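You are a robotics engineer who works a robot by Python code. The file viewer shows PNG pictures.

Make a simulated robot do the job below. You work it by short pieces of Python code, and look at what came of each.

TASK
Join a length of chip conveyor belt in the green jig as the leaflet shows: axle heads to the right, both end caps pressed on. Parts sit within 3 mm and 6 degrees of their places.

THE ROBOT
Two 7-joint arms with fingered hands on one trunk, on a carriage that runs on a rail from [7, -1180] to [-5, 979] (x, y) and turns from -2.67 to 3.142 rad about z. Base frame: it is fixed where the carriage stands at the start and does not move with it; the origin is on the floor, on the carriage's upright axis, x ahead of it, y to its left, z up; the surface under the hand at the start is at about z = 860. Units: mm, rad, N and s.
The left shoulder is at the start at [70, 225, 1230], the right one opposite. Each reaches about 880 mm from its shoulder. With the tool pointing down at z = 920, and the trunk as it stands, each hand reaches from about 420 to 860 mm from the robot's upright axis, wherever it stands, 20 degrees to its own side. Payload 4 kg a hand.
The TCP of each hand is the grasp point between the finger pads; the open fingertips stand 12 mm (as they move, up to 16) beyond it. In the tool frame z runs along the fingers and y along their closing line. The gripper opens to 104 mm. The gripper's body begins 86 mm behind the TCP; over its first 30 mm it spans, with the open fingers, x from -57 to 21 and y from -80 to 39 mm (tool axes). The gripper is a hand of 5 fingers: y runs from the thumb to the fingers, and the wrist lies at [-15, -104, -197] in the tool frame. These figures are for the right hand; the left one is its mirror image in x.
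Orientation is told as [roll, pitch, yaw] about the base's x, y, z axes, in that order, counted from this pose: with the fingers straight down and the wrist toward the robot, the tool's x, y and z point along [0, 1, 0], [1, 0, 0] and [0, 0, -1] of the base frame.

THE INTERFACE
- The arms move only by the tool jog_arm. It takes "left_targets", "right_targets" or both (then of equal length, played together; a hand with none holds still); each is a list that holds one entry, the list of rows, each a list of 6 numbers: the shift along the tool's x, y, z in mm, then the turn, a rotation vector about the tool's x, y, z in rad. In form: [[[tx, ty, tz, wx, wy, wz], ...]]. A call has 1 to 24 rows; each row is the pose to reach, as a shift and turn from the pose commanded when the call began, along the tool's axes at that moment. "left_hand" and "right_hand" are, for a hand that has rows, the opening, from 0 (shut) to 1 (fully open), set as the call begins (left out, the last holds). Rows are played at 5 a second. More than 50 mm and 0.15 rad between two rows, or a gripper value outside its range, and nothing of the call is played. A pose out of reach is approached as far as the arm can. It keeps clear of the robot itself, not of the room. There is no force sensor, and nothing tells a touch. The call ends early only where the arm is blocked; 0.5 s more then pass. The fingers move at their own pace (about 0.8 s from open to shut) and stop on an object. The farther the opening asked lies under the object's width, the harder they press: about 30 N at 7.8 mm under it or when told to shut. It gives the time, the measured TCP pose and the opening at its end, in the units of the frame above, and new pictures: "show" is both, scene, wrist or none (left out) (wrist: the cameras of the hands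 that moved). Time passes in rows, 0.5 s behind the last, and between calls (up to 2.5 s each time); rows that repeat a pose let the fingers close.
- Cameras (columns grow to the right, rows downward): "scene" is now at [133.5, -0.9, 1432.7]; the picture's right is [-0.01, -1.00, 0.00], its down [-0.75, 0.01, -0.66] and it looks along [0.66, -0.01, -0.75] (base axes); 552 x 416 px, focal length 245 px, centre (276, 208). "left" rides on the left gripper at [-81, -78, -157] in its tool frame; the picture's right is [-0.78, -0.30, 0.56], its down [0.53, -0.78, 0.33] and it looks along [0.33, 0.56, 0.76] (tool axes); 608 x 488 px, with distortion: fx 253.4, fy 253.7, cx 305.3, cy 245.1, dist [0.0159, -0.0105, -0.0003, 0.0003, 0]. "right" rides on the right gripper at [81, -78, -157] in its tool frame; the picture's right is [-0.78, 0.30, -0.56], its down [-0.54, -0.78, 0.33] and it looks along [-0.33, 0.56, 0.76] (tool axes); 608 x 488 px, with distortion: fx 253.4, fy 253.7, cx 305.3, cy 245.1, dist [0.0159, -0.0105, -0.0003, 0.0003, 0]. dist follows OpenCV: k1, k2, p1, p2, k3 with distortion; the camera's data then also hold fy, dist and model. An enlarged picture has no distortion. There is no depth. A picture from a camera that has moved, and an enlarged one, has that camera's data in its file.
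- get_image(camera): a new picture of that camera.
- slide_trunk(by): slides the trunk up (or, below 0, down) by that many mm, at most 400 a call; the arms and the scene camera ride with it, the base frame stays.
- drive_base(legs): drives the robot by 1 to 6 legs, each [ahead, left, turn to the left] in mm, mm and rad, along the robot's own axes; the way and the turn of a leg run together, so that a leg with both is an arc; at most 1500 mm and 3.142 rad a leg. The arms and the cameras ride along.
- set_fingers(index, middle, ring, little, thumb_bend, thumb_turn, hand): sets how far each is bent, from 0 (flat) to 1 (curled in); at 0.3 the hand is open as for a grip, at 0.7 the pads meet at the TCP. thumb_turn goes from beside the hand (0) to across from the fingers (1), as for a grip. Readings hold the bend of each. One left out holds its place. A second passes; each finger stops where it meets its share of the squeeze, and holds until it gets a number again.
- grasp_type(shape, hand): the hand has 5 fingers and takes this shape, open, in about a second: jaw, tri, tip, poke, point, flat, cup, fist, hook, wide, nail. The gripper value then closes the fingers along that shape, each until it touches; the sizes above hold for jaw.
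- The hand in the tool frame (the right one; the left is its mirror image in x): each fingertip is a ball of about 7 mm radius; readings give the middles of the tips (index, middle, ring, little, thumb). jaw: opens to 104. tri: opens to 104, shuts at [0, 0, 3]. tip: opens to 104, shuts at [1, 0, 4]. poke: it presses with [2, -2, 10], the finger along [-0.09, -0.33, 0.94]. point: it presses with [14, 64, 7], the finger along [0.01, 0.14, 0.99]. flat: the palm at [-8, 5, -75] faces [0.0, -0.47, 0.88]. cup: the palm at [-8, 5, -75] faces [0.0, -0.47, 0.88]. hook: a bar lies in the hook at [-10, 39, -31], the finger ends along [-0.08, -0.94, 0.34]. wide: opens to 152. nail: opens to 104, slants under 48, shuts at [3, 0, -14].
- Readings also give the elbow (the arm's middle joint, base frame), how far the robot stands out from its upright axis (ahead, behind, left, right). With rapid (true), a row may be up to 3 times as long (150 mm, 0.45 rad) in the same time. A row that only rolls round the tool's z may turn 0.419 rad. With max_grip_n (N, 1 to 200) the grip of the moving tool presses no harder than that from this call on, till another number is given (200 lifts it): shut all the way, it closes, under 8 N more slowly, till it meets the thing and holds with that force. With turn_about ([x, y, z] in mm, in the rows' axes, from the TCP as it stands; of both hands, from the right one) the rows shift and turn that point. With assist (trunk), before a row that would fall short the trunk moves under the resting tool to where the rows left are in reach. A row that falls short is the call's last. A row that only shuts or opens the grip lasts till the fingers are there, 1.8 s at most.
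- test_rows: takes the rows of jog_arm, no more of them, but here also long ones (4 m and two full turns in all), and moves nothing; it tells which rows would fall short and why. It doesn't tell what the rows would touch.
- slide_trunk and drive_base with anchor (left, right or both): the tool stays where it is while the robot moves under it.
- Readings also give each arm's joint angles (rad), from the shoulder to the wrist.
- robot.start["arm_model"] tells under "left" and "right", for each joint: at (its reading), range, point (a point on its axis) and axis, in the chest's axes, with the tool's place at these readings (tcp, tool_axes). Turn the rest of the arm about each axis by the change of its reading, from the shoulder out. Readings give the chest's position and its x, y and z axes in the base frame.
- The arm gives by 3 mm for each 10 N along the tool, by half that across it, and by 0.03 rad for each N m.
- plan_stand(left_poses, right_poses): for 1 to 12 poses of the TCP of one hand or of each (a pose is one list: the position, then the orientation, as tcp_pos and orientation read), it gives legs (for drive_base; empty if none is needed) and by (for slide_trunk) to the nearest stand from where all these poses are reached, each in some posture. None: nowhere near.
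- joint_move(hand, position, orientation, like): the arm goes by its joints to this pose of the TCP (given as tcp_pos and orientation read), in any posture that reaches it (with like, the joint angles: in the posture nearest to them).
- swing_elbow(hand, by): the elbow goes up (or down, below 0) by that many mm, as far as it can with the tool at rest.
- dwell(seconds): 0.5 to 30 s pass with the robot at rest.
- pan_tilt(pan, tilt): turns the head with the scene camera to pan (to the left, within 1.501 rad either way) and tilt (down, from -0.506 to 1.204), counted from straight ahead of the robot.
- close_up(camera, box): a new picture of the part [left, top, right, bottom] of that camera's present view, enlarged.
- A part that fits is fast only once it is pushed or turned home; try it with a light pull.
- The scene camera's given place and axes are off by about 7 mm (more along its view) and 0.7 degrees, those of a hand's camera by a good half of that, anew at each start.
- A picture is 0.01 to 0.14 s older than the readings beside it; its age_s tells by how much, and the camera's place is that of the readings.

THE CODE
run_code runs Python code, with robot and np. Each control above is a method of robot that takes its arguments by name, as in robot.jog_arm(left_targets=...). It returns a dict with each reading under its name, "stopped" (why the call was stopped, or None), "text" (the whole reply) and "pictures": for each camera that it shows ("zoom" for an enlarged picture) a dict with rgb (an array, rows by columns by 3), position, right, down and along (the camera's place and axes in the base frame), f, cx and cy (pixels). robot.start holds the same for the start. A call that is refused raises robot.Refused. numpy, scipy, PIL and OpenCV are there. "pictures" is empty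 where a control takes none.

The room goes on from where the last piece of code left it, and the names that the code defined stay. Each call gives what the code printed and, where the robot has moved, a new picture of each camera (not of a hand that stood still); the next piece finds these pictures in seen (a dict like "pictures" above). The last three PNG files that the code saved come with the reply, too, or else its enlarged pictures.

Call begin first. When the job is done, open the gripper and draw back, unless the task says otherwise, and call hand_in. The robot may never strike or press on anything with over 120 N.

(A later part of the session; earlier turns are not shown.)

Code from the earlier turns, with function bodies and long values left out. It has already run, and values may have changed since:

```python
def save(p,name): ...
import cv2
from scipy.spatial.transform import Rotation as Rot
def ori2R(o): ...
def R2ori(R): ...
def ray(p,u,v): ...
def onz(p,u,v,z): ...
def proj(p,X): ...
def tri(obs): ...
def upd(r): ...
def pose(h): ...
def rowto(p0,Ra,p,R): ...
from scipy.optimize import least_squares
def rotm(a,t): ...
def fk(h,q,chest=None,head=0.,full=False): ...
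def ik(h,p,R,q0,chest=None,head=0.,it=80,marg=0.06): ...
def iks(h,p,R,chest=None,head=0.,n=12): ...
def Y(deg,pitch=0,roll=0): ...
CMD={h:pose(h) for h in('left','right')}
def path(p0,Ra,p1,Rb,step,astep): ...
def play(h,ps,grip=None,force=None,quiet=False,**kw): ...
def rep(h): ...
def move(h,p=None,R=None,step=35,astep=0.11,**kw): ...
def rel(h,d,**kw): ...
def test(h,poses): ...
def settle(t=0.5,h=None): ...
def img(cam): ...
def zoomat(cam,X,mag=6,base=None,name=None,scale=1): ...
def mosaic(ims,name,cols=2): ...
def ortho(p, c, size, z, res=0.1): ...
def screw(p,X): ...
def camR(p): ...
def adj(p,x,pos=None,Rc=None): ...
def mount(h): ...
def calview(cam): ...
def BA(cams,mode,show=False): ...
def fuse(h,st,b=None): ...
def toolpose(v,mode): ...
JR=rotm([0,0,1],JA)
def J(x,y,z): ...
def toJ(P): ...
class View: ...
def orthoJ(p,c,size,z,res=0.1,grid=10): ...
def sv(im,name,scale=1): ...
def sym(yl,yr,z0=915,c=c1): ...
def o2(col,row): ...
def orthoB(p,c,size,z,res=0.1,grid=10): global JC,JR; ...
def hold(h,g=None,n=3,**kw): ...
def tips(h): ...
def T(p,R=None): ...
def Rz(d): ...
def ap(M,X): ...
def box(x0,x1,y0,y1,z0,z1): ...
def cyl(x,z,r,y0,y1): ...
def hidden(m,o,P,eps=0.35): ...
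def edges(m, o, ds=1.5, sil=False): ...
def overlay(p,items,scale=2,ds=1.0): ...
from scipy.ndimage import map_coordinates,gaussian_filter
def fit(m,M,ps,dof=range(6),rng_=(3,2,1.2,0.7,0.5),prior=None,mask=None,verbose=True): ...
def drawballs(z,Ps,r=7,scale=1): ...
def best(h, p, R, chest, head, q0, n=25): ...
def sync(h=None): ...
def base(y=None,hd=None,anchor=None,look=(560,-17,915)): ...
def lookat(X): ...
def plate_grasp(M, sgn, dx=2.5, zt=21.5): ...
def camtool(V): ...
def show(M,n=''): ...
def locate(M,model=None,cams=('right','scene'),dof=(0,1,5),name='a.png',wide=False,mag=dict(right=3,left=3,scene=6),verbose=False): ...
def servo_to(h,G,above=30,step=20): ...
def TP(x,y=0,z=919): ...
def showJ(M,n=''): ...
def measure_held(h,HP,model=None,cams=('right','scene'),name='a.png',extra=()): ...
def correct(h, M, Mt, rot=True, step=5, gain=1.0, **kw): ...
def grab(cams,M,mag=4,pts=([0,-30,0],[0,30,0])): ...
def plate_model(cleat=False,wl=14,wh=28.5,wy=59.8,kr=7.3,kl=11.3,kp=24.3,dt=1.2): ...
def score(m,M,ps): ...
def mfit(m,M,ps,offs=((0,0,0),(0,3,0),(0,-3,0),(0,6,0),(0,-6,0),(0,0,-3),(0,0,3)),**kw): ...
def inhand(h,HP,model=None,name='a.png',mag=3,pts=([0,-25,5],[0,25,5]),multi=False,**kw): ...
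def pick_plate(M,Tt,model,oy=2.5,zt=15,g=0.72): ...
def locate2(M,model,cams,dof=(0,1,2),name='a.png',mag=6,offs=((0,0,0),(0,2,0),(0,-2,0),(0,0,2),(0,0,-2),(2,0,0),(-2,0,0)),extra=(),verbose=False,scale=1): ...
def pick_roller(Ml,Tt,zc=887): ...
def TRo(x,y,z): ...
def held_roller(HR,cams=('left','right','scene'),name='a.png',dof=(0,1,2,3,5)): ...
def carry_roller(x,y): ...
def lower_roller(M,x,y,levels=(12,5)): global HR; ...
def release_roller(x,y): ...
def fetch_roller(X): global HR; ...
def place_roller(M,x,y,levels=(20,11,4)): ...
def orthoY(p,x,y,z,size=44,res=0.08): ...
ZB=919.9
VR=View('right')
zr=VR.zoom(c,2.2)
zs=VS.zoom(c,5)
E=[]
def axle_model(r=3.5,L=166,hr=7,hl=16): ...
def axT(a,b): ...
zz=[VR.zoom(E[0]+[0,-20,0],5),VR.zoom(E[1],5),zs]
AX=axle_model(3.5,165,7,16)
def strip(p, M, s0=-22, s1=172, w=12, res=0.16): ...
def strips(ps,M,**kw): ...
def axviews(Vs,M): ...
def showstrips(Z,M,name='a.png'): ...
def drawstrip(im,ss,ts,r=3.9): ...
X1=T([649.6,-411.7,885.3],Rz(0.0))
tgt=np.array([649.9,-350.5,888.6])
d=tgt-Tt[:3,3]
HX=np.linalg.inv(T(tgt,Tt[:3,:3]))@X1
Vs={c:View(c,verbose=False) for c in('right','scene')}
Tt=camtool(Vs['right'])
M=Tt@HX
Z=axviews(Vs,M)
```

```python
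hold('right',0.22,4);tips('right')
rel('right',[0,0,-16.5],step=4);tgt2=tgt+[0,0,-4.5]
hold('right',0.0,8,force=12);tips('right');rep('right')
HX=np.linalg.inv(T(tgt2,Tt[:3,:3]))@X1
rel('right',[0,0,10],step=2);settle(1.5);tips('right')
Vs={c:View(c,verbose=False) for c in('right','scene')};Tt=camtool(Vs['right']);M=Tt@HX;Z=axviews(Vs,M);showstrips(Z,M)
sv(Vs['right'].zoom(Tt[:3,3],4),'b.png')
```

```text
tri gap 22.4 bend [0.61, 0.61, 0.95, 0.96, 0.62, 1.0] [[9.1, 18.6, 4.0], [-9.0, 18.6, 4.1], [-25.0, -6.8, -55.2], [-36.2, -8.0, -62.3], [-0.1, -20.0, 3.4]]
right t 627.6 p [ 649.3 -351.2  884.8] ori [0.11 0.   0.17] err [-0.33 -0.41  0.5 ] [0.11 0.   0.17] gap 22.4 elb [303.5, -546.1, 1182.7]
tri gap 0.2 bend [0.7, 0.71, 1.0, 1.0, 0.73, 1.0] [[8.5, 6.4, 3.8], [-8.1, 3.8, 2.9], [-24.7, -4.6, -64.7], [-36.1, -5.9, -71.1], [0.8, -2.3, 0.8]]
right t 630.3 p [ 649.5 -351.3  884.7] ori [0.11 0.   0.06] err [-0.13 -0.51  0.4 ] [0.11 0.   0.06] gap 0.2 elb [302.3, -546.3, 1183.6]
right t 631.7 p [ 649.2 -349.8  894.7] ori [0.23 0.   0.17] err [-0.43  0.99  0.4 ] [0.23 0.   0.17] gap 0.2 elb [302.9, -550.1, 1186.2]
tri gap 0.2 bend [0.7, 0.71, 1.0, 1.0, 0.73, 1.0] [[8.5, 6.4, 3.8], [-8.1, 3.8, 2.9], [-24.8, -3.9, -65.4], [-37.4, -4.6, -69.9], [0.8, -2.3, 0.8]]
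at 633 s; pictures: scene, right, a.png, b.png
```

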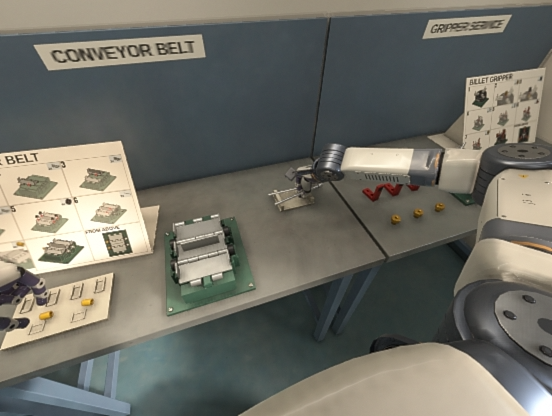

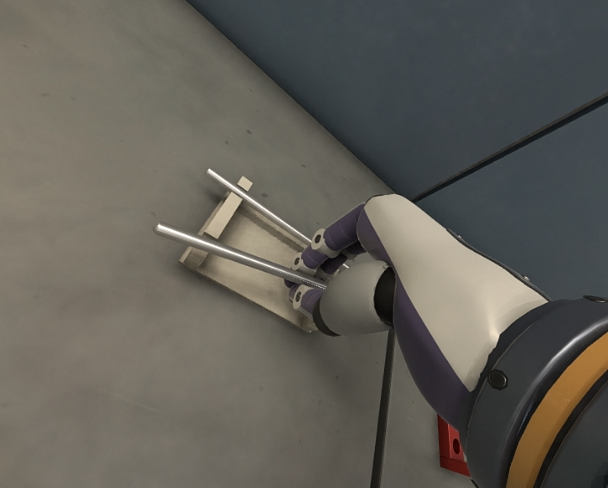

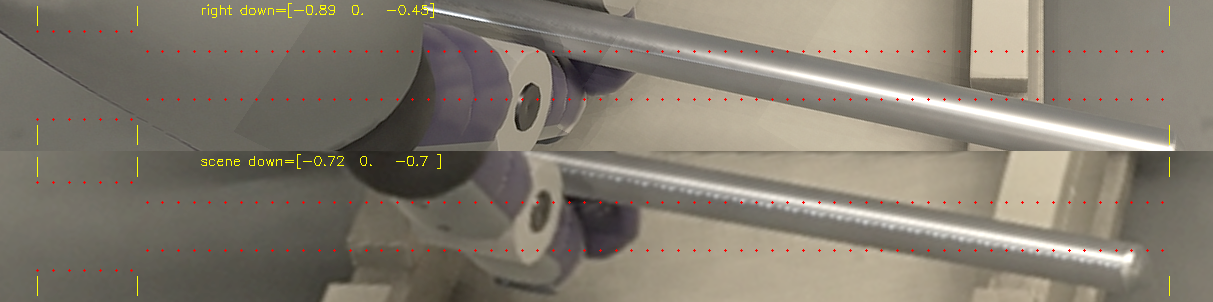

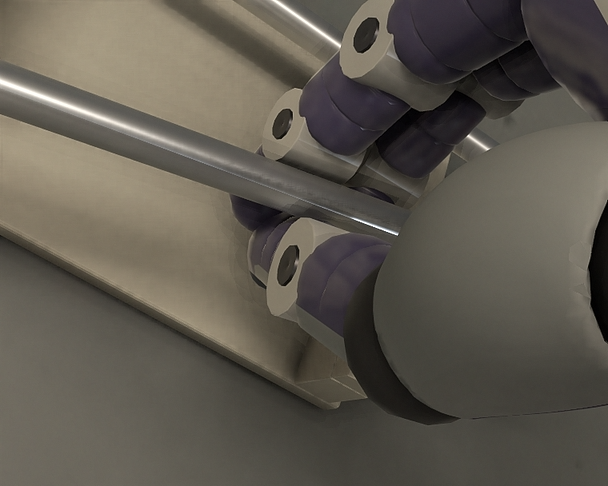

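```python
VR=View('right');VS=View('scene');VL=View('left')
c=[650,-335,905]
zr=VR.zoom(c,2);zs=VS.zoom(c,6);zl=VL.zoom(c,6)
sv(zr,'a.png',2);sv(zs,'b.png',2);sv(zl,'c.png',2)
```

```text
right no screws
scene screws [0, 1, 2, 3] corr [ 0.4   0.54  0.35  1.27 -0.13  0.44] res [-0.01 -0.03 -0.06  0.05  0.05 -0.1   0.02  0.09]
left screws [3] corr [ 0.25  0.48 -0.05 -1.33  0.78  0.91] res [0.02 0.03]
at 633 s; pictures: a.png, b.png, c.png
```

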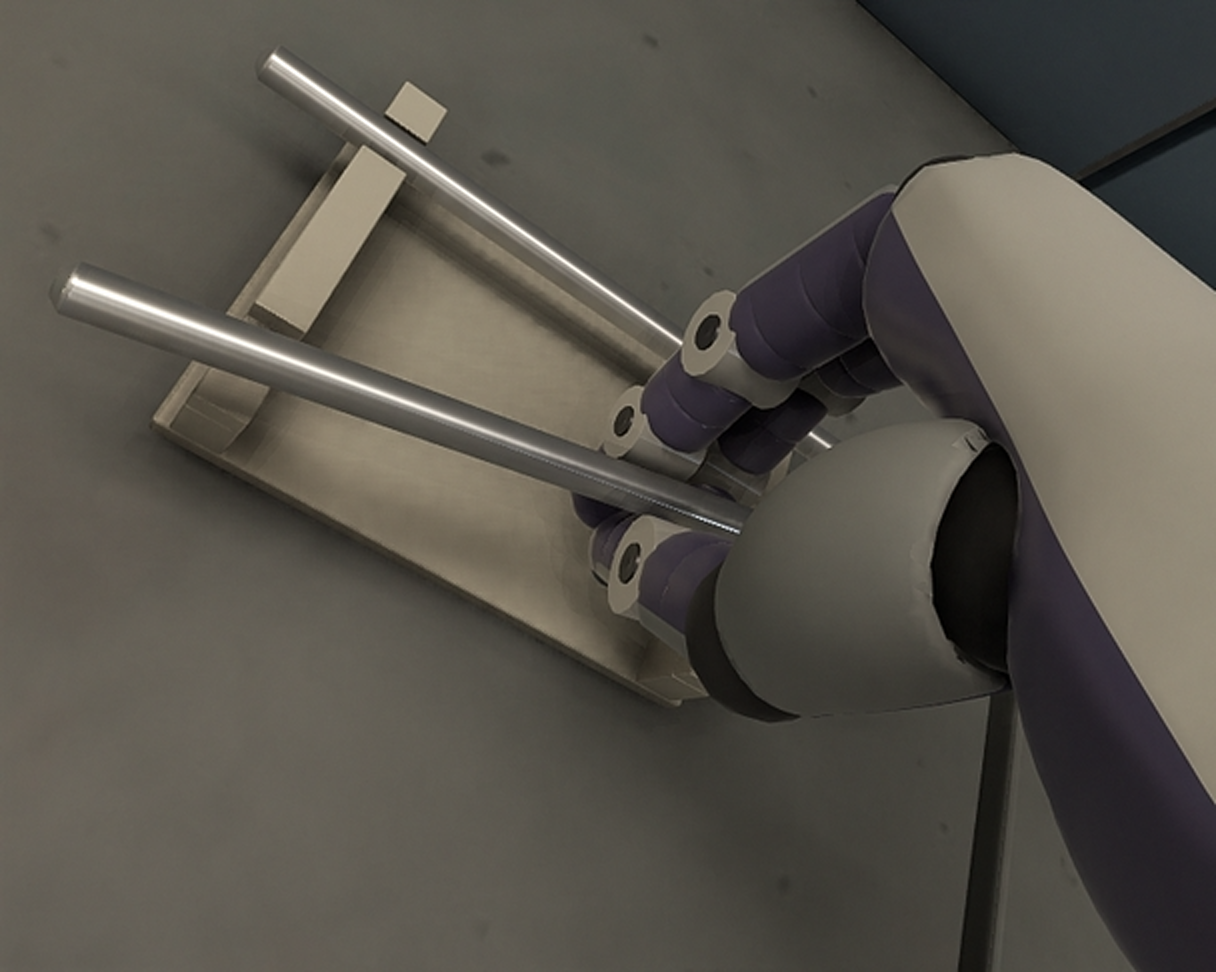

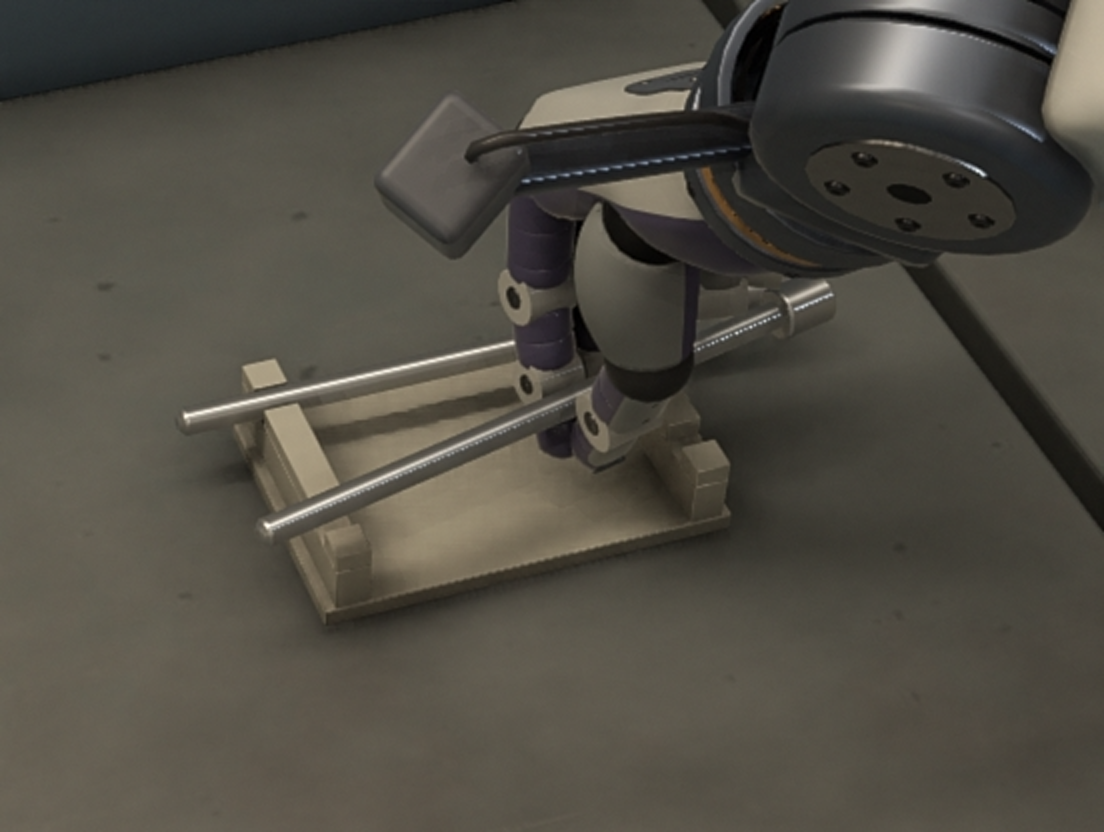

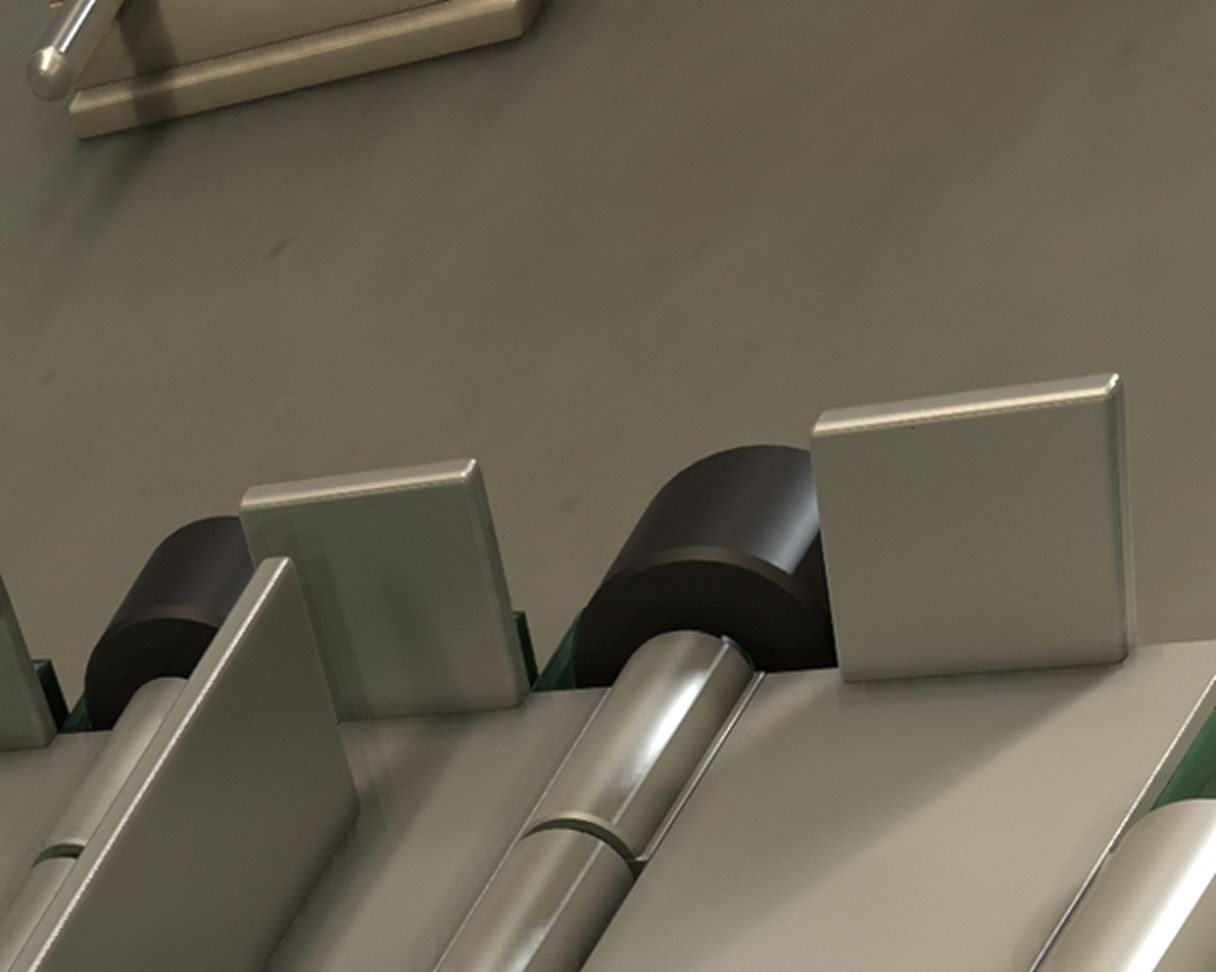

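```python
tip,e=tri([(zr,62/2,293/2),(zs,266/2,529/2),(zl,48/2,76/2)]);print(tip,e)
o,d=ray(zs,785/2,313/2)
o2,d1=ray(zr,62/2,293/2);_,d2=ray(zr,640/2,490/2);n=np.cross(d1,d2);n/=np.linalg.norm(n)
ts=np.linspace(600,900,3001);Pp=o+ts[:,None]*d;L=np.linalg.norm(Pp-tip,axis=1)
k=np.argmin(np.abs((Pp-o2)@n));print('by plane',Pp[k],L[k])
for k in np.where(np.diff(np.sign(L-165.5))!=0)[0]: print('by length',Pp[k],(Pp[k]-o2)@n)
Tt=camtool(VR);print(Tt[:3,3])
```

```text
[ 658.22 -242.6   887.6 ] [19.41, 14.35, 30.18]
by plane [ 671.98 -414.35  902.37] 172.92860817267317
by length [ 596.64 -368.26  976.02] 28.532362962341967
by length [ 657.63 -405.57  916.4 ] 5.441958647947078
[ 649.76 -350.53  895.17]
at 633 s; pictures: none, as the robot has not moved
```

```python
tip,e=tri([(zr,62/2,293/2),(zs,266/2,529/2)]);print(tip,e)
print('far tip',tri([(zr,266/2,66/2),(zs,184/2,422/2),(zl,48/2,76/2)]),tri([(zr,266/2,66/2),(zs,184/2,422/2)]))
L=np.linalg.norm(Pp-tip,axis=1)
k=np.argmin(np.abs((Pp-o2)@n));print('by plane',Pp[k],L[k])
for k in np.where(np.diff(np.sign(L-165.5))!=0)[0]: print('by length',Pp[k],(Pp[k]-o2)@n)
```

```text
[ 629.98 -248.44  907.31] [0.6, 0.6]
far tip (array([ 698.46, -246.71,  884.92]), [0.82, 0.26, 0.57]) (array([ 697.75, -246.76,  885.31]), [0.52, 0.52])
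by plane [ 671.98 -414.35  902.37] 171.21895769657738
by length [ 551.5  -340.64 1020.15] 45.620750258387126
by length [ 665.1  -410.14  909.1 ] 2.61456220128656
at 633 s; pictures: none, as the robot has not moved
```

```python
M=axT(np.array([666.,-410,908.3]),tip);HX=np.linalg.inv(Tt)@M;show(HX)
Vs={'right':VR,'scene':VS};Z=axviews(Vs,M);showstrips(Z,M,'b.png')
Rn=Rz(-12.4)@CMD['right'][1]
move('right',CMD['right'][0]+[-2.5,0,3],Rn,astep=0.02,quiet=True);settle(2);tips('right')
Vs={c:View(c,verbose=False) for c in('right','scene')};Tt=camtool(Vs['right']);M=Tt@HX;Z=axviews(Vs,M);showstrips(Z,M)
```

```text
[-59.47  16.14 -13.27] [179.53  -0.05  77.62]
tri gap 0.2 bend [0.7, 0.71, 1.0, 1.0, 0.73, 1.0] [[8.5, 6.4, 3.8], [-8.1, 3.8, 2.9], [-24.8, -3.9, -65.4], [-37.4, -4.6, -69.9], [0.8, -2.3, 0.8]]
at 638 s; pictures: scene, right, b.png, a.png
```

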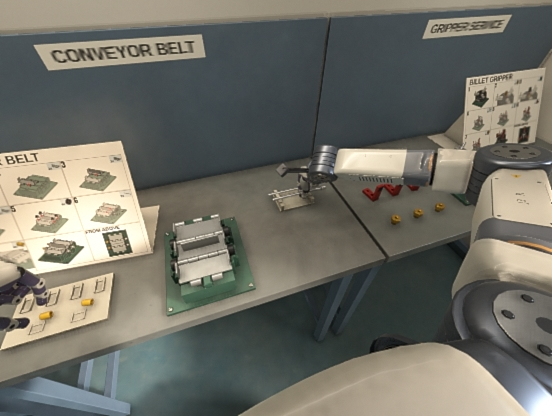

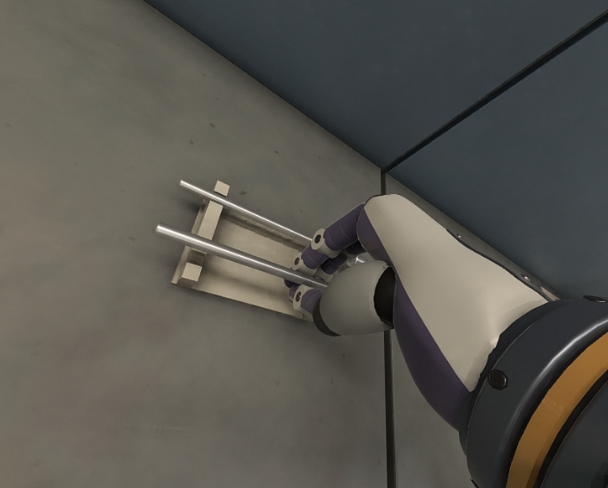

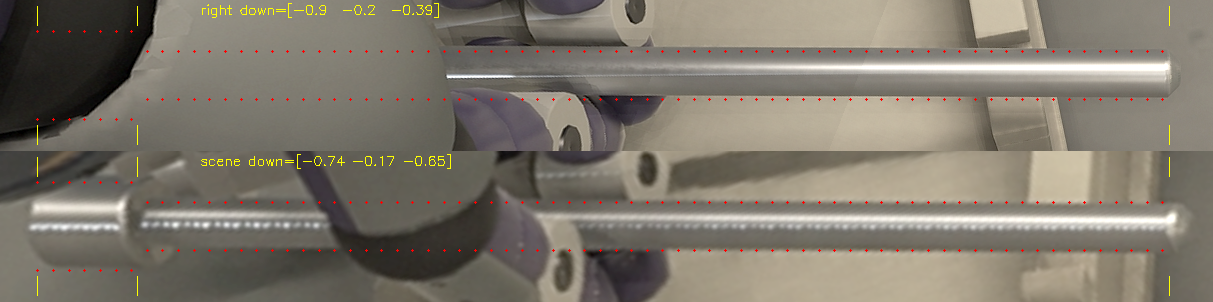

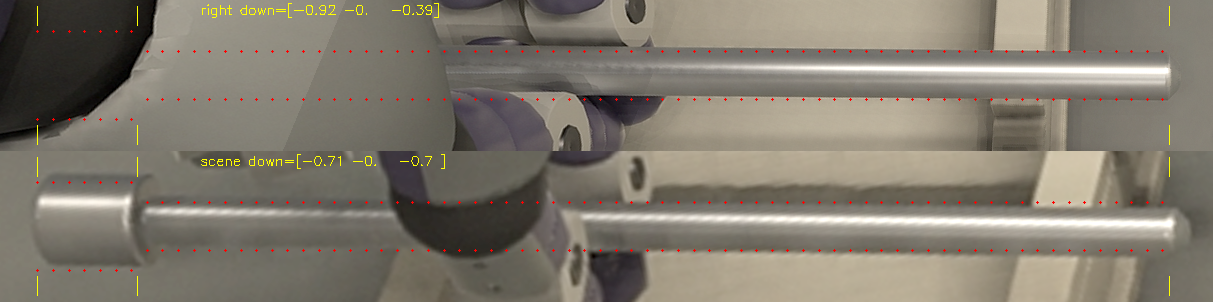

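```python
test('left',[([560,60,1040],Y(-70)),([615,-20,1030],Y(-80))])
move('left',[560,60,1040],Y(-70),step=25,quiet=True);move('left',[615,-20,1030],Y(-80),step=20)
lookat((540,-140,915))
def TAx(x,ytip,z=None): return T(J(x,ytip-167,ZB if z is None else z),JR)
def smooth(h,p,R=None,v=6,**kw):
    p0,Ra=CMD[h];R=Ra if R is None else R;d=np.array(p,float)-p0;n=max(3,int(np.ceil(1.5*np.linalg.norm(d)/v)));rv=Rot.from_matrix(Ra.T@R).as_rotvec()
    ks=[(1-np.cos(np.pi*i/n))/2 for i in range(1,n+1)]
    return play(h,[(p0+d*k,Ra@Rot.from_rotvec(rv*k).as_matrix()) for k in ks],**kw)
smooth('right',CMD['right'][0]+[0,0,16],v=3,quiet=True)
Gt=TAx(31.3,-88)@np.linalg.inv(HX);print(Gt[:3,3],np.degrees(R2ori(Gt[:3,:3])))
smooth('right',Gt[:3,3]+[0,-20,6],Rz(0.4)@CMD['right'][1],v=12,quiet=True);smooth('right',Gt[:3,3],v=5);settle(1);tips('right')
Vs={c:View(c) for c in('right','scene','left')};Tt=camtool(Vs['right']);M=Tt@HX;showJ(M);Z=axviews(Vs,M);showstrips(Z,M)
```

```text
every row is in reach
left fingertips at the last pose, as now bent (base frame): [[618.0, -37.0, 1025.0], [623.0, -15.0, 1077.0], [638.0, -9.0, 1085.0], [650.0, -6.0, 1091.0], [611.0, -3.0, 1026.0]]
left t 642.5 p [ 613.8  -19.  1029.5] ori [  0.     0.06 -79.81] err [-1.2  1.  -0.5] [0.06 0.01 0.19] gap 21.9 elb [358.5, 274.5, 1196.9]
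[ 557.65 -210.05  907.13] [  0.47   0.06 -11.93]
right t 651.4 p [ 558.4 -210.2  908.1] ori [ -0.06   0.06 -11.97] err [ 0.75 -0.15  0.97] [-0.04  0.07  0.03] gap 0.2 elb [350.6, -499.0, 1171.6]
tri gap 0.2 bend [0.7, 0.71, 1.0, 1.0, 0.73, 1.0] [[8.5, 6.4, 3.8], [-8.1, 3.8, 2.9], [-24.8, -3.9, -65.4], [-37.4, -4.6, -69.9], [0.8, -2.3, 0.8]]
right screws [1] corr [ 0.02 -0.04 -0.    0.09  0.04  0.05] res [ 0. -0.]
scene screws [0, 1, 2, 3] corr [-0.21  0.72  0.05  1.36  0.54 -0.41] res [-0.02 -0.02 -0.05 -0.    0.07 -0.05 -0.    0.08]
left screws [0, 1, 2] corr [ 0.49  0.09  0.89  0.59 -0.85  0.25] res [ 0.01  0.1  -0.08 -0.01  0.1  -0.08]
 in jig [  32.2  -254.91  921.56] [-0.48  0.19 -0.02]
at 652 s; pictures: scene, right, left, a.png
```

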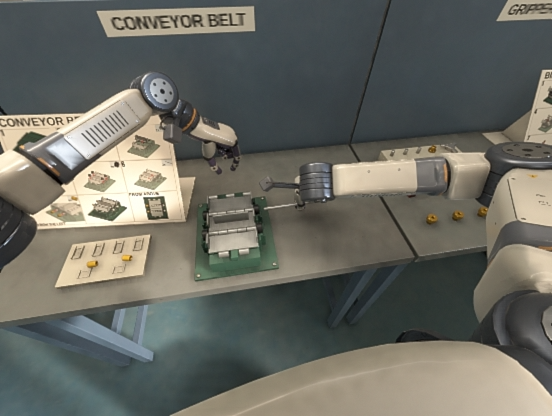

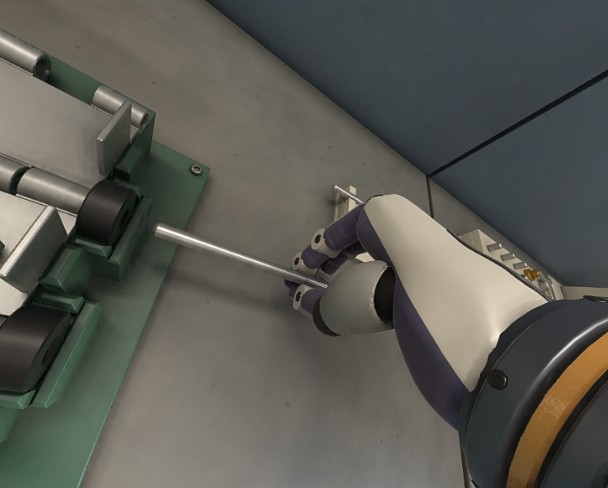

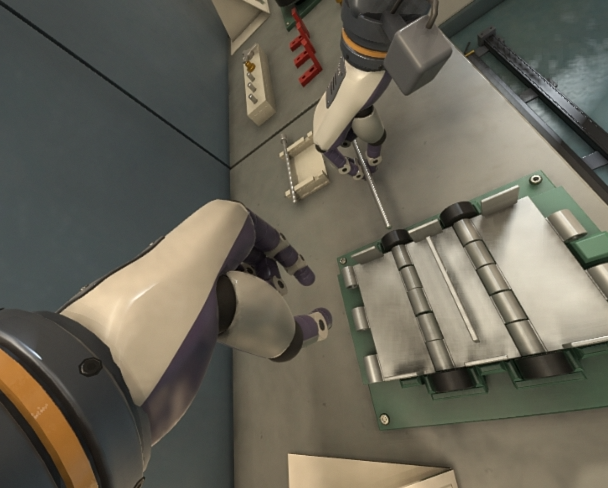

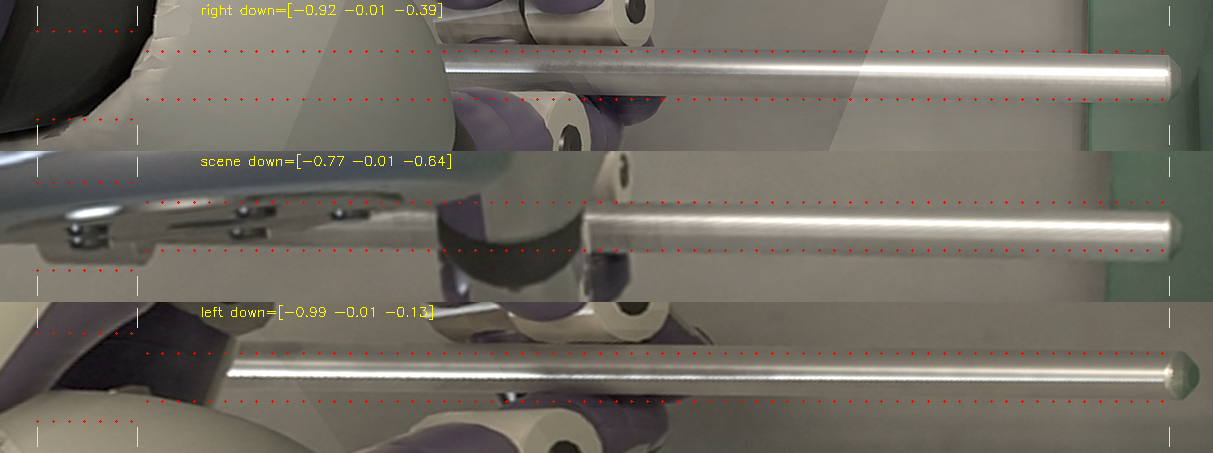

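```python
def axfit(Z,M,segs,r=3.95,rg=3.0,it=2,verbose=True):
    for k in range(it):
        A=[];b=[];w=[]
        for c,ps in Z.items():
            im,n,ss,ts=strips(ps,M,res=0.1);L=np.log(im.astype(float)+25)
            for s in segs[c]:
                j=(ss>s-4)&(ss<s+4);pr=gaussian_filter(L[:,j].mean(1),(1.3 if c!='scene' else 2.0,0));g=np.linalg.norm(np.gradient(pr,axis=0),axis=1)
                g=g/(gaussian_filter(g,12)+0.002)
                tt=np.arange(-rg,rg,0.05);sc=np.interp(tt-r,ts,g)*np.interp(tt+r,ts,g);i=sc.argmax()
                nl=M[:3,:3].T@n;A.append([nl[0],nl[2],nl[0]*(s-100)/100,nl[2]*(s-100)/100]);b.append(tt[i]);w.append(min(1,sc[i]/3))
        A=np.array(A);b=np.array(b);w=np.array(w)
        rs=least_squares(lambda x:np.r_[w*(A@x-b),0.03*x],np.linalg.lstsq(A,b,rcond=None)[0],loss='cauchy',f_scale=0.2);x=rs.x
        a=ap(M,[x[0]-x[2],0,x[1]-x[3]]);e=ap(M,[x[0]+x[2],200,x[1]+x[3]]);M=axT(a,e);rg=1.2
    if verbose: print('res',np.round(A@x-b,1))
    print('axle head',toJ(M[:3,3]),'tip',toJ(ap(M,[0,167,0])),'slope',np.degrees(np.arcsin(M[2,1])).round(2),'yaw',np.degrees(-np.arcsin((JR.T@M[:3,1])[0])).round(2))
    return M
SEG=dict(right=[92,105,118,130,142,158],scene=[80,92,105,118,130,142,158],left=[22,35,48,92,105,118,130,142,158])
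M=axfit(Z,M,SEG);HX=np.linalg.inv(Tt)@M
def axcorrect(M,x,ytip,z=None,rot=True,v=2,slope=0.):
    tip=ap(M,[0,167,0]);tt=J(x,ytip,ZB if z is None else z);y=JR@np.array([0,np.cos(np.radians(slope)),np.sin(np.radians(slope))])
    dR=Rot.from_rotvec(np.cross(M[:3,1],y)).as_matrix() if rot else np.eye(3);p,R=CMD['right']
    smooth('right',tt+dR@(p-tip),dR@R,v=v,quiet=True);settle(0.7)
def axmeasure(segs=SEG,cams=('right','scene','left'),name='a.png'):
    global HX,Vs,Z
    Vs={c:View(c,verbose=False) for c in cams};Tt=camtool(Vs['right']);M=Tt@HX;Z=axviews(Vs,M);M=axfit(Z,M,segs);HX=np.linalg.inv(Tt)@M;showstrips(Z,M,name);return M
axcorrect(M,31.3,-80);M=axmeasure()
mosaic([V.zoom(J(31.3,-77,ZB),6 if c!='scene' else 12) for c,V in Vs.items()],'b.png')
```

```text
res [ 0.   0.   0.   1.   0.9  0.   0.1 -0.1 -0.  -0.4 -0.4 -0.3  0.  -0.1 -0.1  0.4  0.   0.  -0.2  0.  -0.1 -0.1]
axle head [  34.17 -254.91  921.69] tip [ 33.16 -88.   916.49] slope -1.78 yaw 0.35
res [ 0.  -0.1 -0.1  0.  -0.  -0.   0.1 -0.1 -0.  -0.  -0.3  0.   0.1 -0.  -0.1 -0.2  0.1  0.1  0.2  0.1 -0.  -0. ]
axle head [  30.74 -246.84  918.7 ] tip [ 30.16 -79.84 918.82] slope 0.04 yaw 0.2
at 655 s; pictures: scene, right, a.png, b.png
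```

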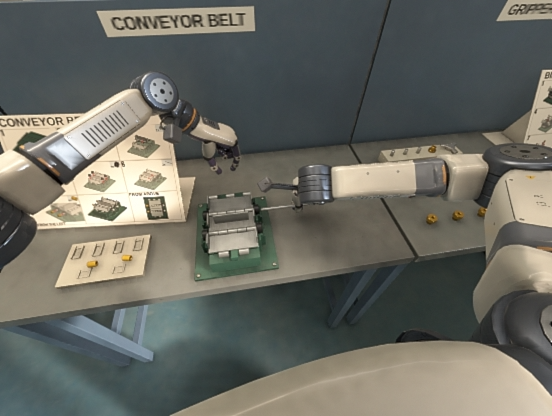

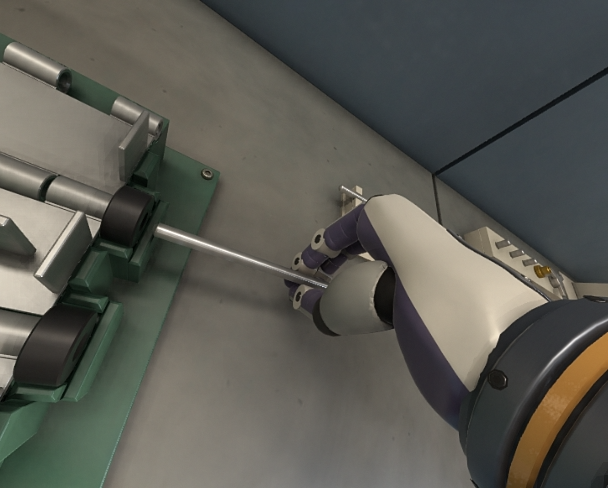

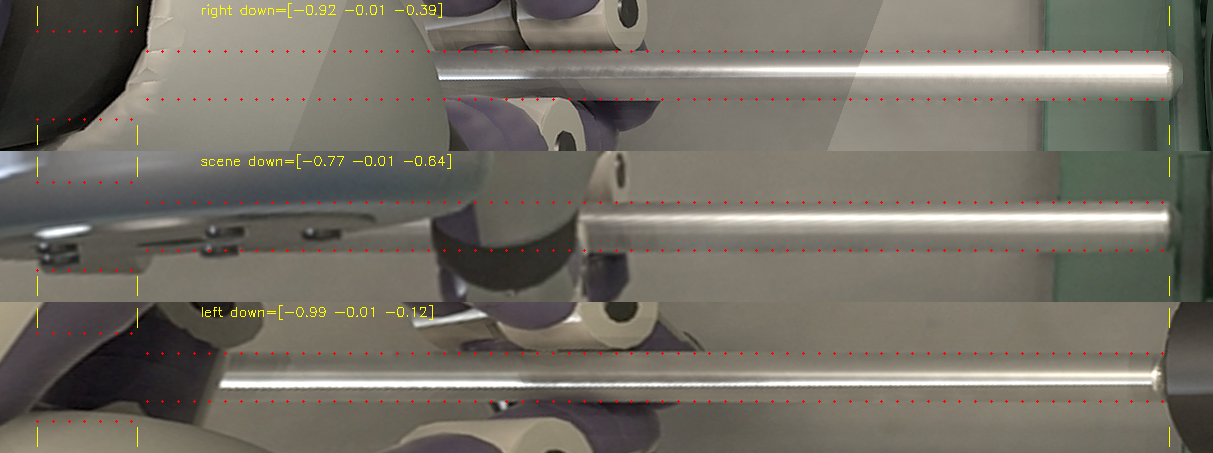

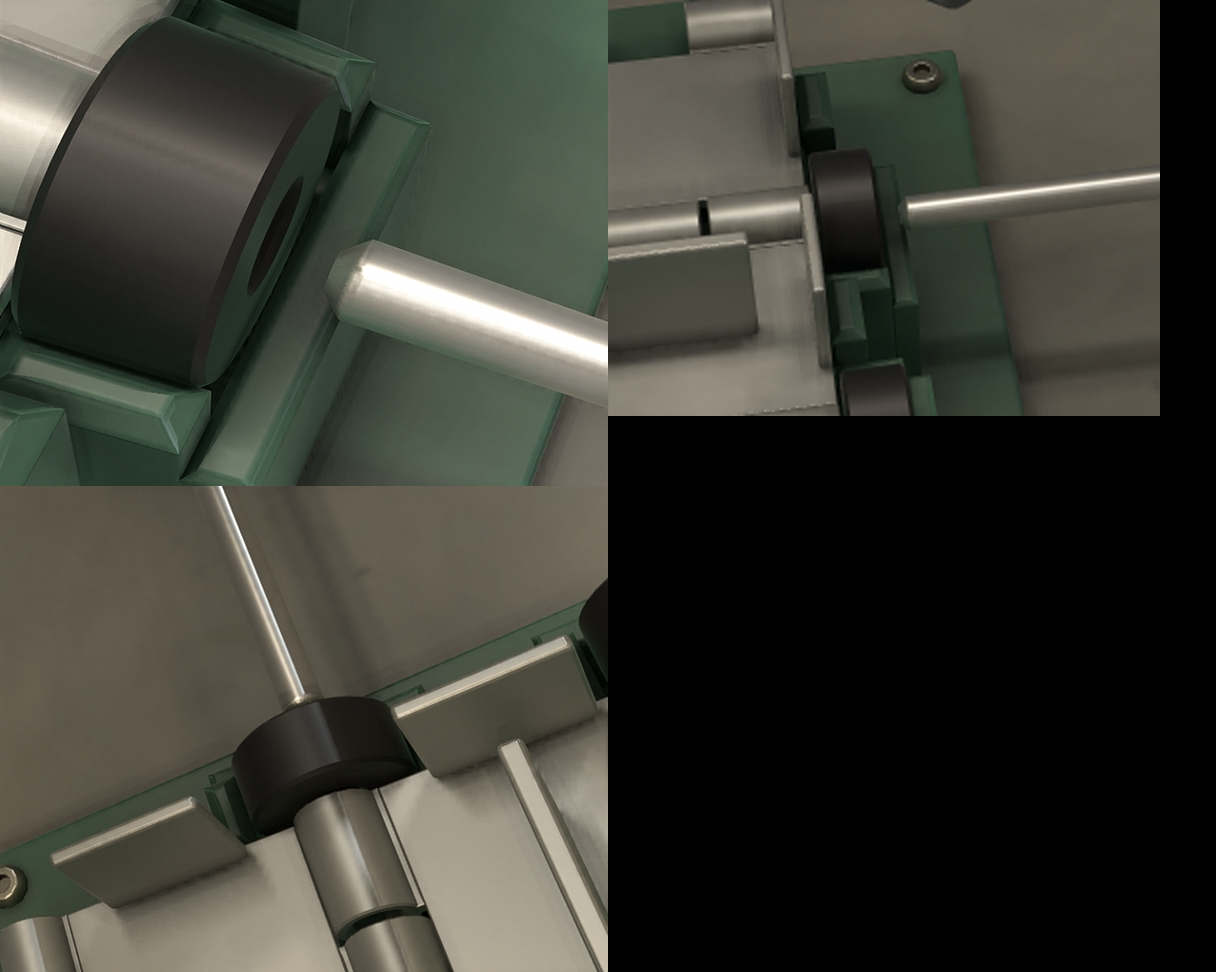

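```python
axcorrect(M,31.4,-77,rot=False,v=1);M=axmeasure(name='c.png')
axcorrect(M,31.4,-68,rot=False,v=1.5);M=axmeasure(dict(right=[92,105,118,130,142],scene=[80,92,105,118,130,142],left=[22,35,48,92,105,118,130,142]))
tips('right');rep('right')
mosaic([V.zoom(J(31.3,-77,ZB),6 if c!='scene' else 12) for c,V in Vs.items()],'b.png')
```

```text
res [-0.4 -0.2 -0.1  0.1  0.1  0.3  0.1 -0.   0.   0.1 -0.3 -0.1 -0.  -0.1  0.4  0.5 -0.9 -0.8 -0.4 -0.2  0.1  0.4]
axle head [  35.09 -244.43  915.85] tip [ 30.5  -77.58 921.01] slope 1.77 yaw 1.57
res [ 0.  -0.   0.1  0.1 -0.   0.1 -0.1  0.1 -0.3 -0.1  0.  -0.  -0.1  0.1  0.1 -0.1  0.1 -0.  -0. ]
axle head [  32.85 -235.23  918.83] tip [ 31.63 -68.24 919.1 ] slope 0.09 yaw 0.42
tri gap 0.2 bend [0.7, 0.71, 1.0, 1.0, 0.73, 1.0] [[8.5, 6.4, 3.8], [-8.1, 3.8, 2.9], [-24.8, -3.9, -65.4], [-37.4, -4.6, -69.9], [0.8, -2.3, 0.8]]
right t 659.1 p [ 556.7 -189.9  906.9] ori [  1.72   0.17 -12.32] err [-0.43 -0.64 -0.33] [-0.07 -0.21  0.02] gap 0.2 elb [361.8, -489.4, 1163.5]
at 659 s; pictures: scene, right, c.png, a.png, b.png
```

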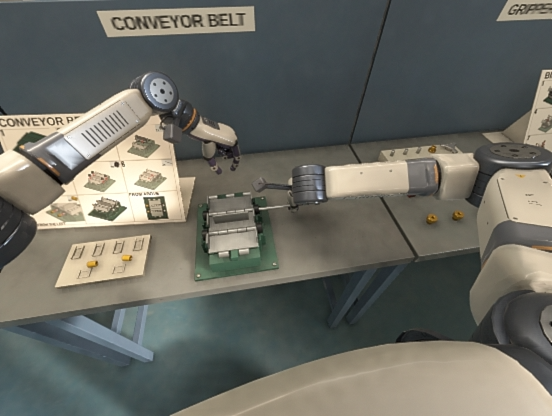

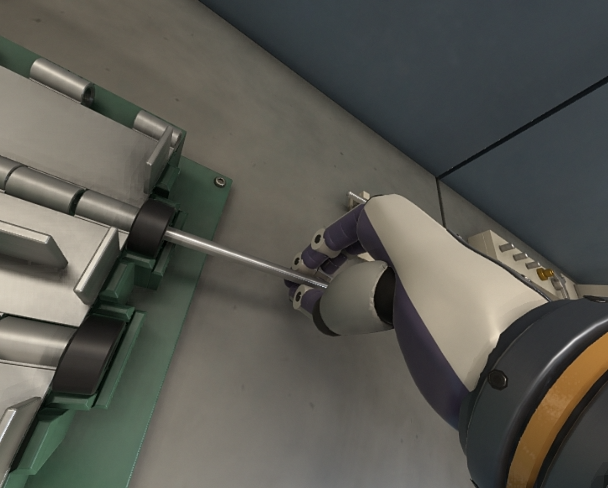

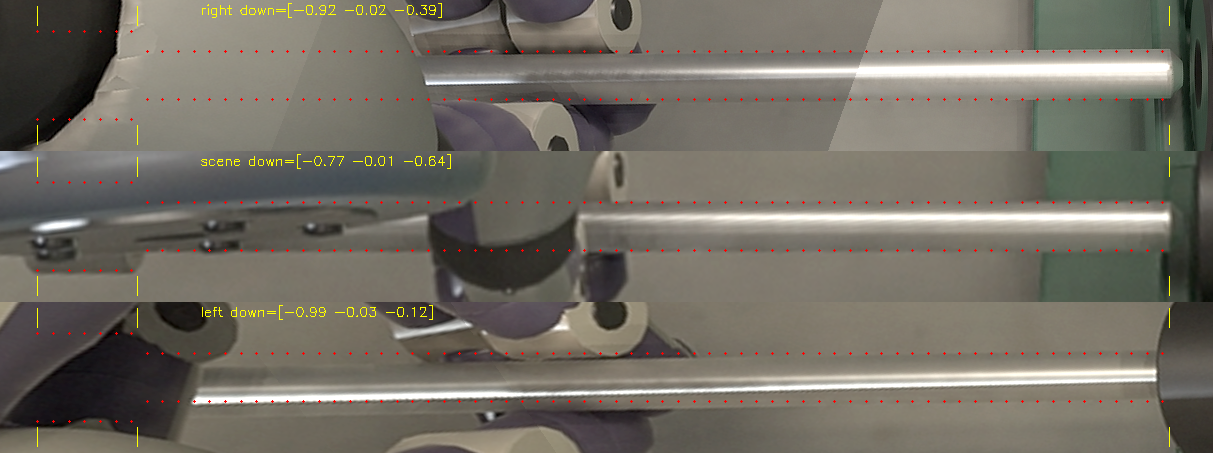

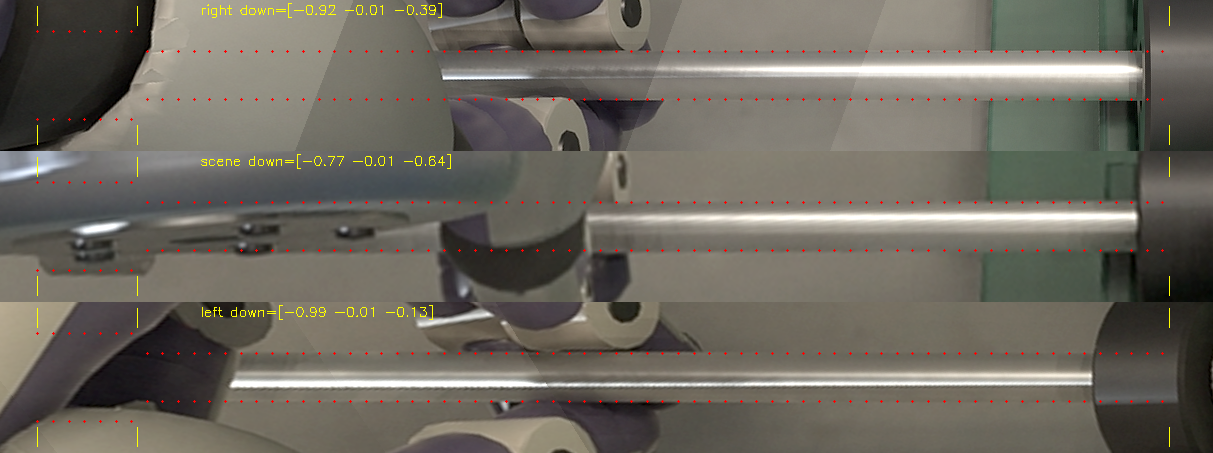

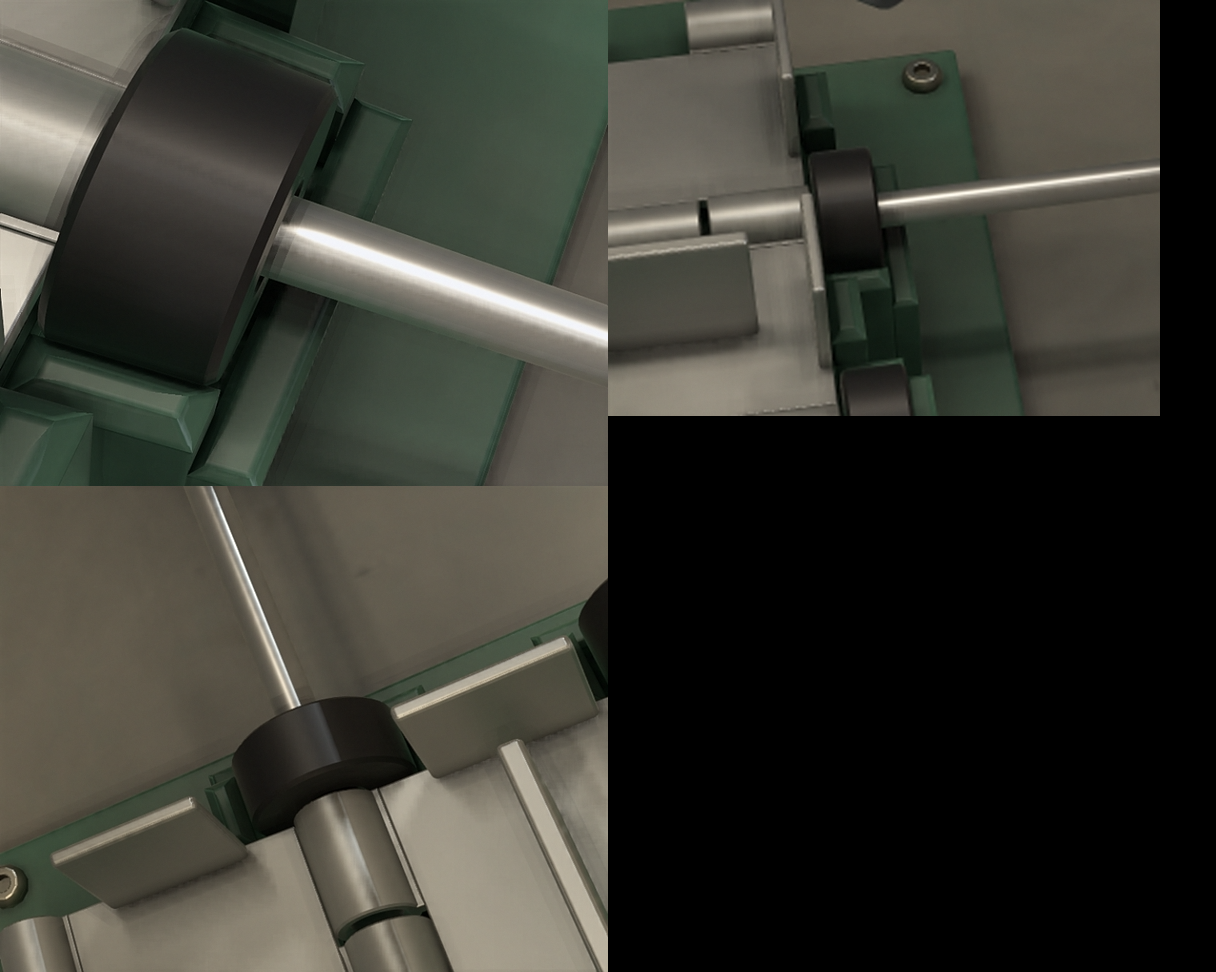

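```python
def feed(h,dy,dx=0,dz=0,v=2.5): smooth(h,CMD[h][0]+JR@np.array([dx,dy,dz],float),v=v,quiet=True);settle(0.5)
feed('right',3,-0.3,0.7,1);feed('right',27)
M=axmeasure(dict(right=[92,100,108,116],scene=[80,92,100,108,116],left=[22,35,48,92,100,108]));tips('right');rep('right')
mosaic([Vs['scene'].zoom(J(31.3,-130,ZB),5),Vs['left'].zoom(J(31.3,-40,ZB),3)],'b.png')
```

```text
res [ 0.1  1.2  0.1  0.1  0.  -0.3 -0.1 -0.1  0.   0.1  0.  -0.1 -0.5 -0.5 -0.5]
axle head [  33.26 -204.33  920.18] tip [ 32.51 -37.34 919.25] slope -0.32 yaw 0.26
tri gap 0.2 bend [0.7, 0.71, 1.0, 1.0, 0.73, 1.0] [[8.5, 6.4, 3.8], [-8.1, 3.8, 2.9], [-24.8, -3.9, -65.4], [-37.4, -4.6, -69.9], [0.8, -2.3, 0.8]]
right t 664.8 p [ 557.3 -159.5  910.1] ori [  1.72   0.17 -12.32] err [ 0.7  -0.23  2.17] [-0.07 -0.21  0.02] gap 0.2 elb [379.3, -464.9, 1161.1]
at 665 s; pictures: scene, right, a.png, b.png
```

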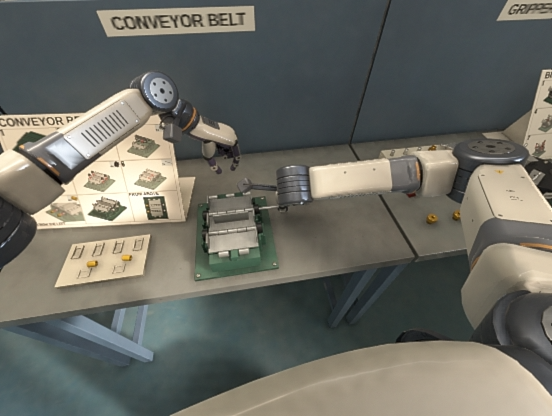

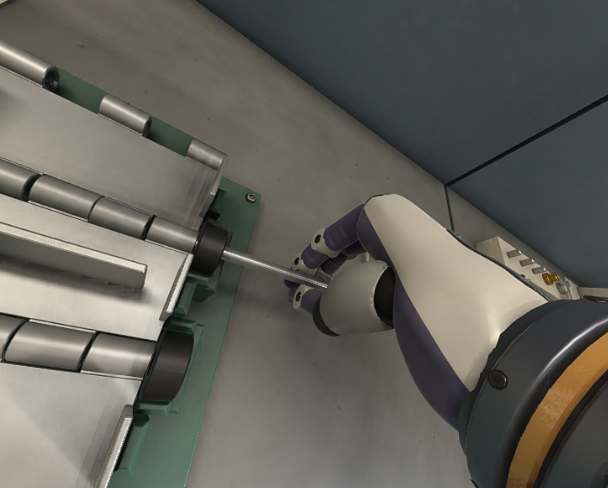

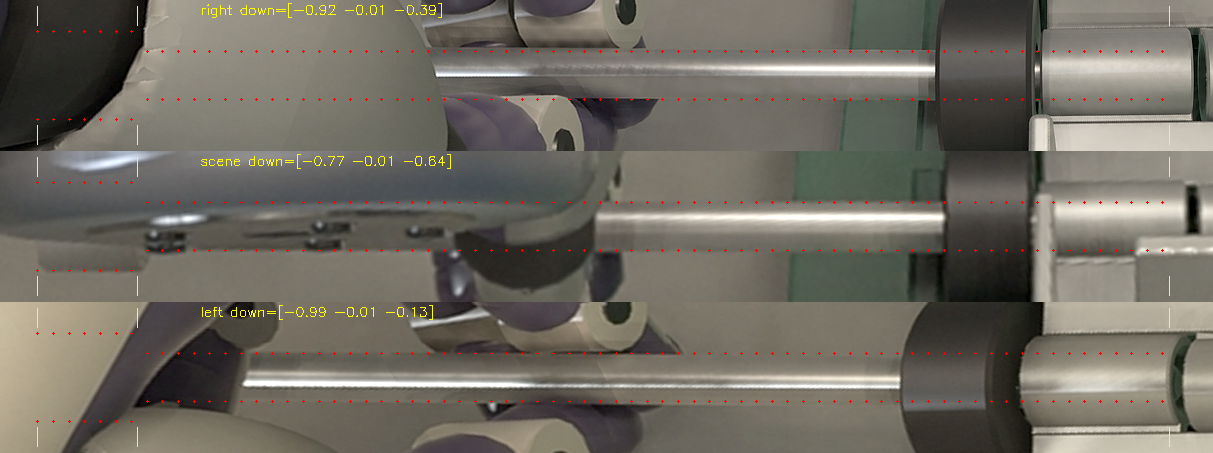

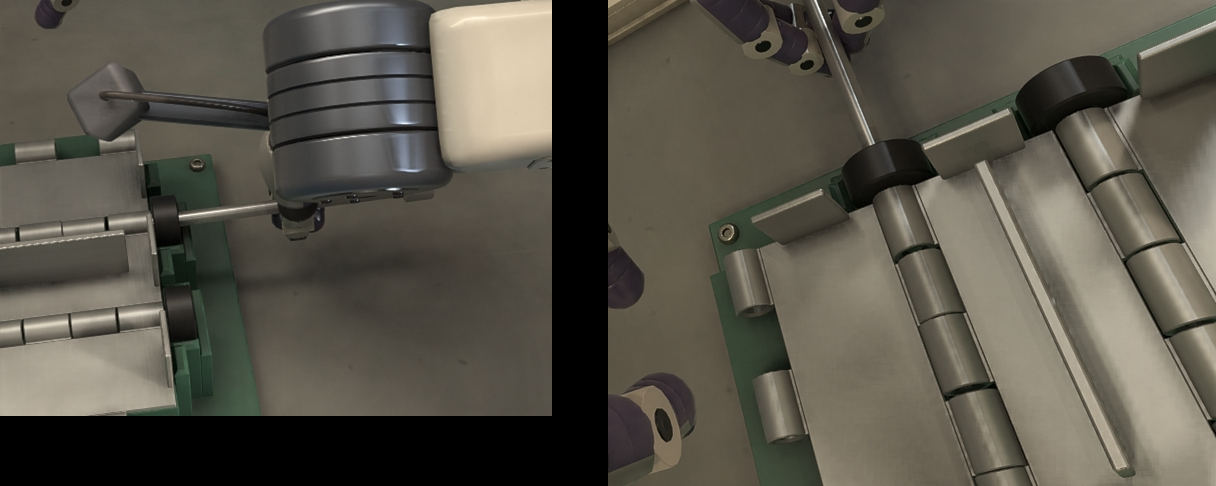

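```python
feed('right',6,-0.9,0,1.5);feed('right',29)
Vs={c:View(c,verbose=False) for c in('right','scene','left')};Tt=camtool(Vs['right']);M=Tt@HX;showJ(M);Z=axviews(Vs,M);showstrips(Z,M);tips('right');rep('right')
mosaic([Vs['scene'].zoom(J(31.3,-100,ZB),5),Vs['left'].zoom(J(31.3,-40,ZB),3)],'b.png')
```

```text
in jig [  31.45 -170.3   919.65] [-0.33  0.04  0.31]
tri gap 0.2 bend [0.7, 0.71, 1.0, 1.0, 0.73, 1.0] [[8.5, 6.4, 3.8], [-8.1, 3.8, 2.9], [-24.8, -3.9, -65.4], [-37.4, -4.6, -69.9], [0.8, -2.3, 0.8]]
right t 671.0 p [ 555.3 -125.4  908.6] ori [  1.72   0.17 -12.32] err [-0.13 -1.13  0.67] [-0.07 -0.21  0.02] gap 0.2 elb [397.9, -434.9, 1154.5]
at 671 s; pictures: scene, right, a.png, b.png
```

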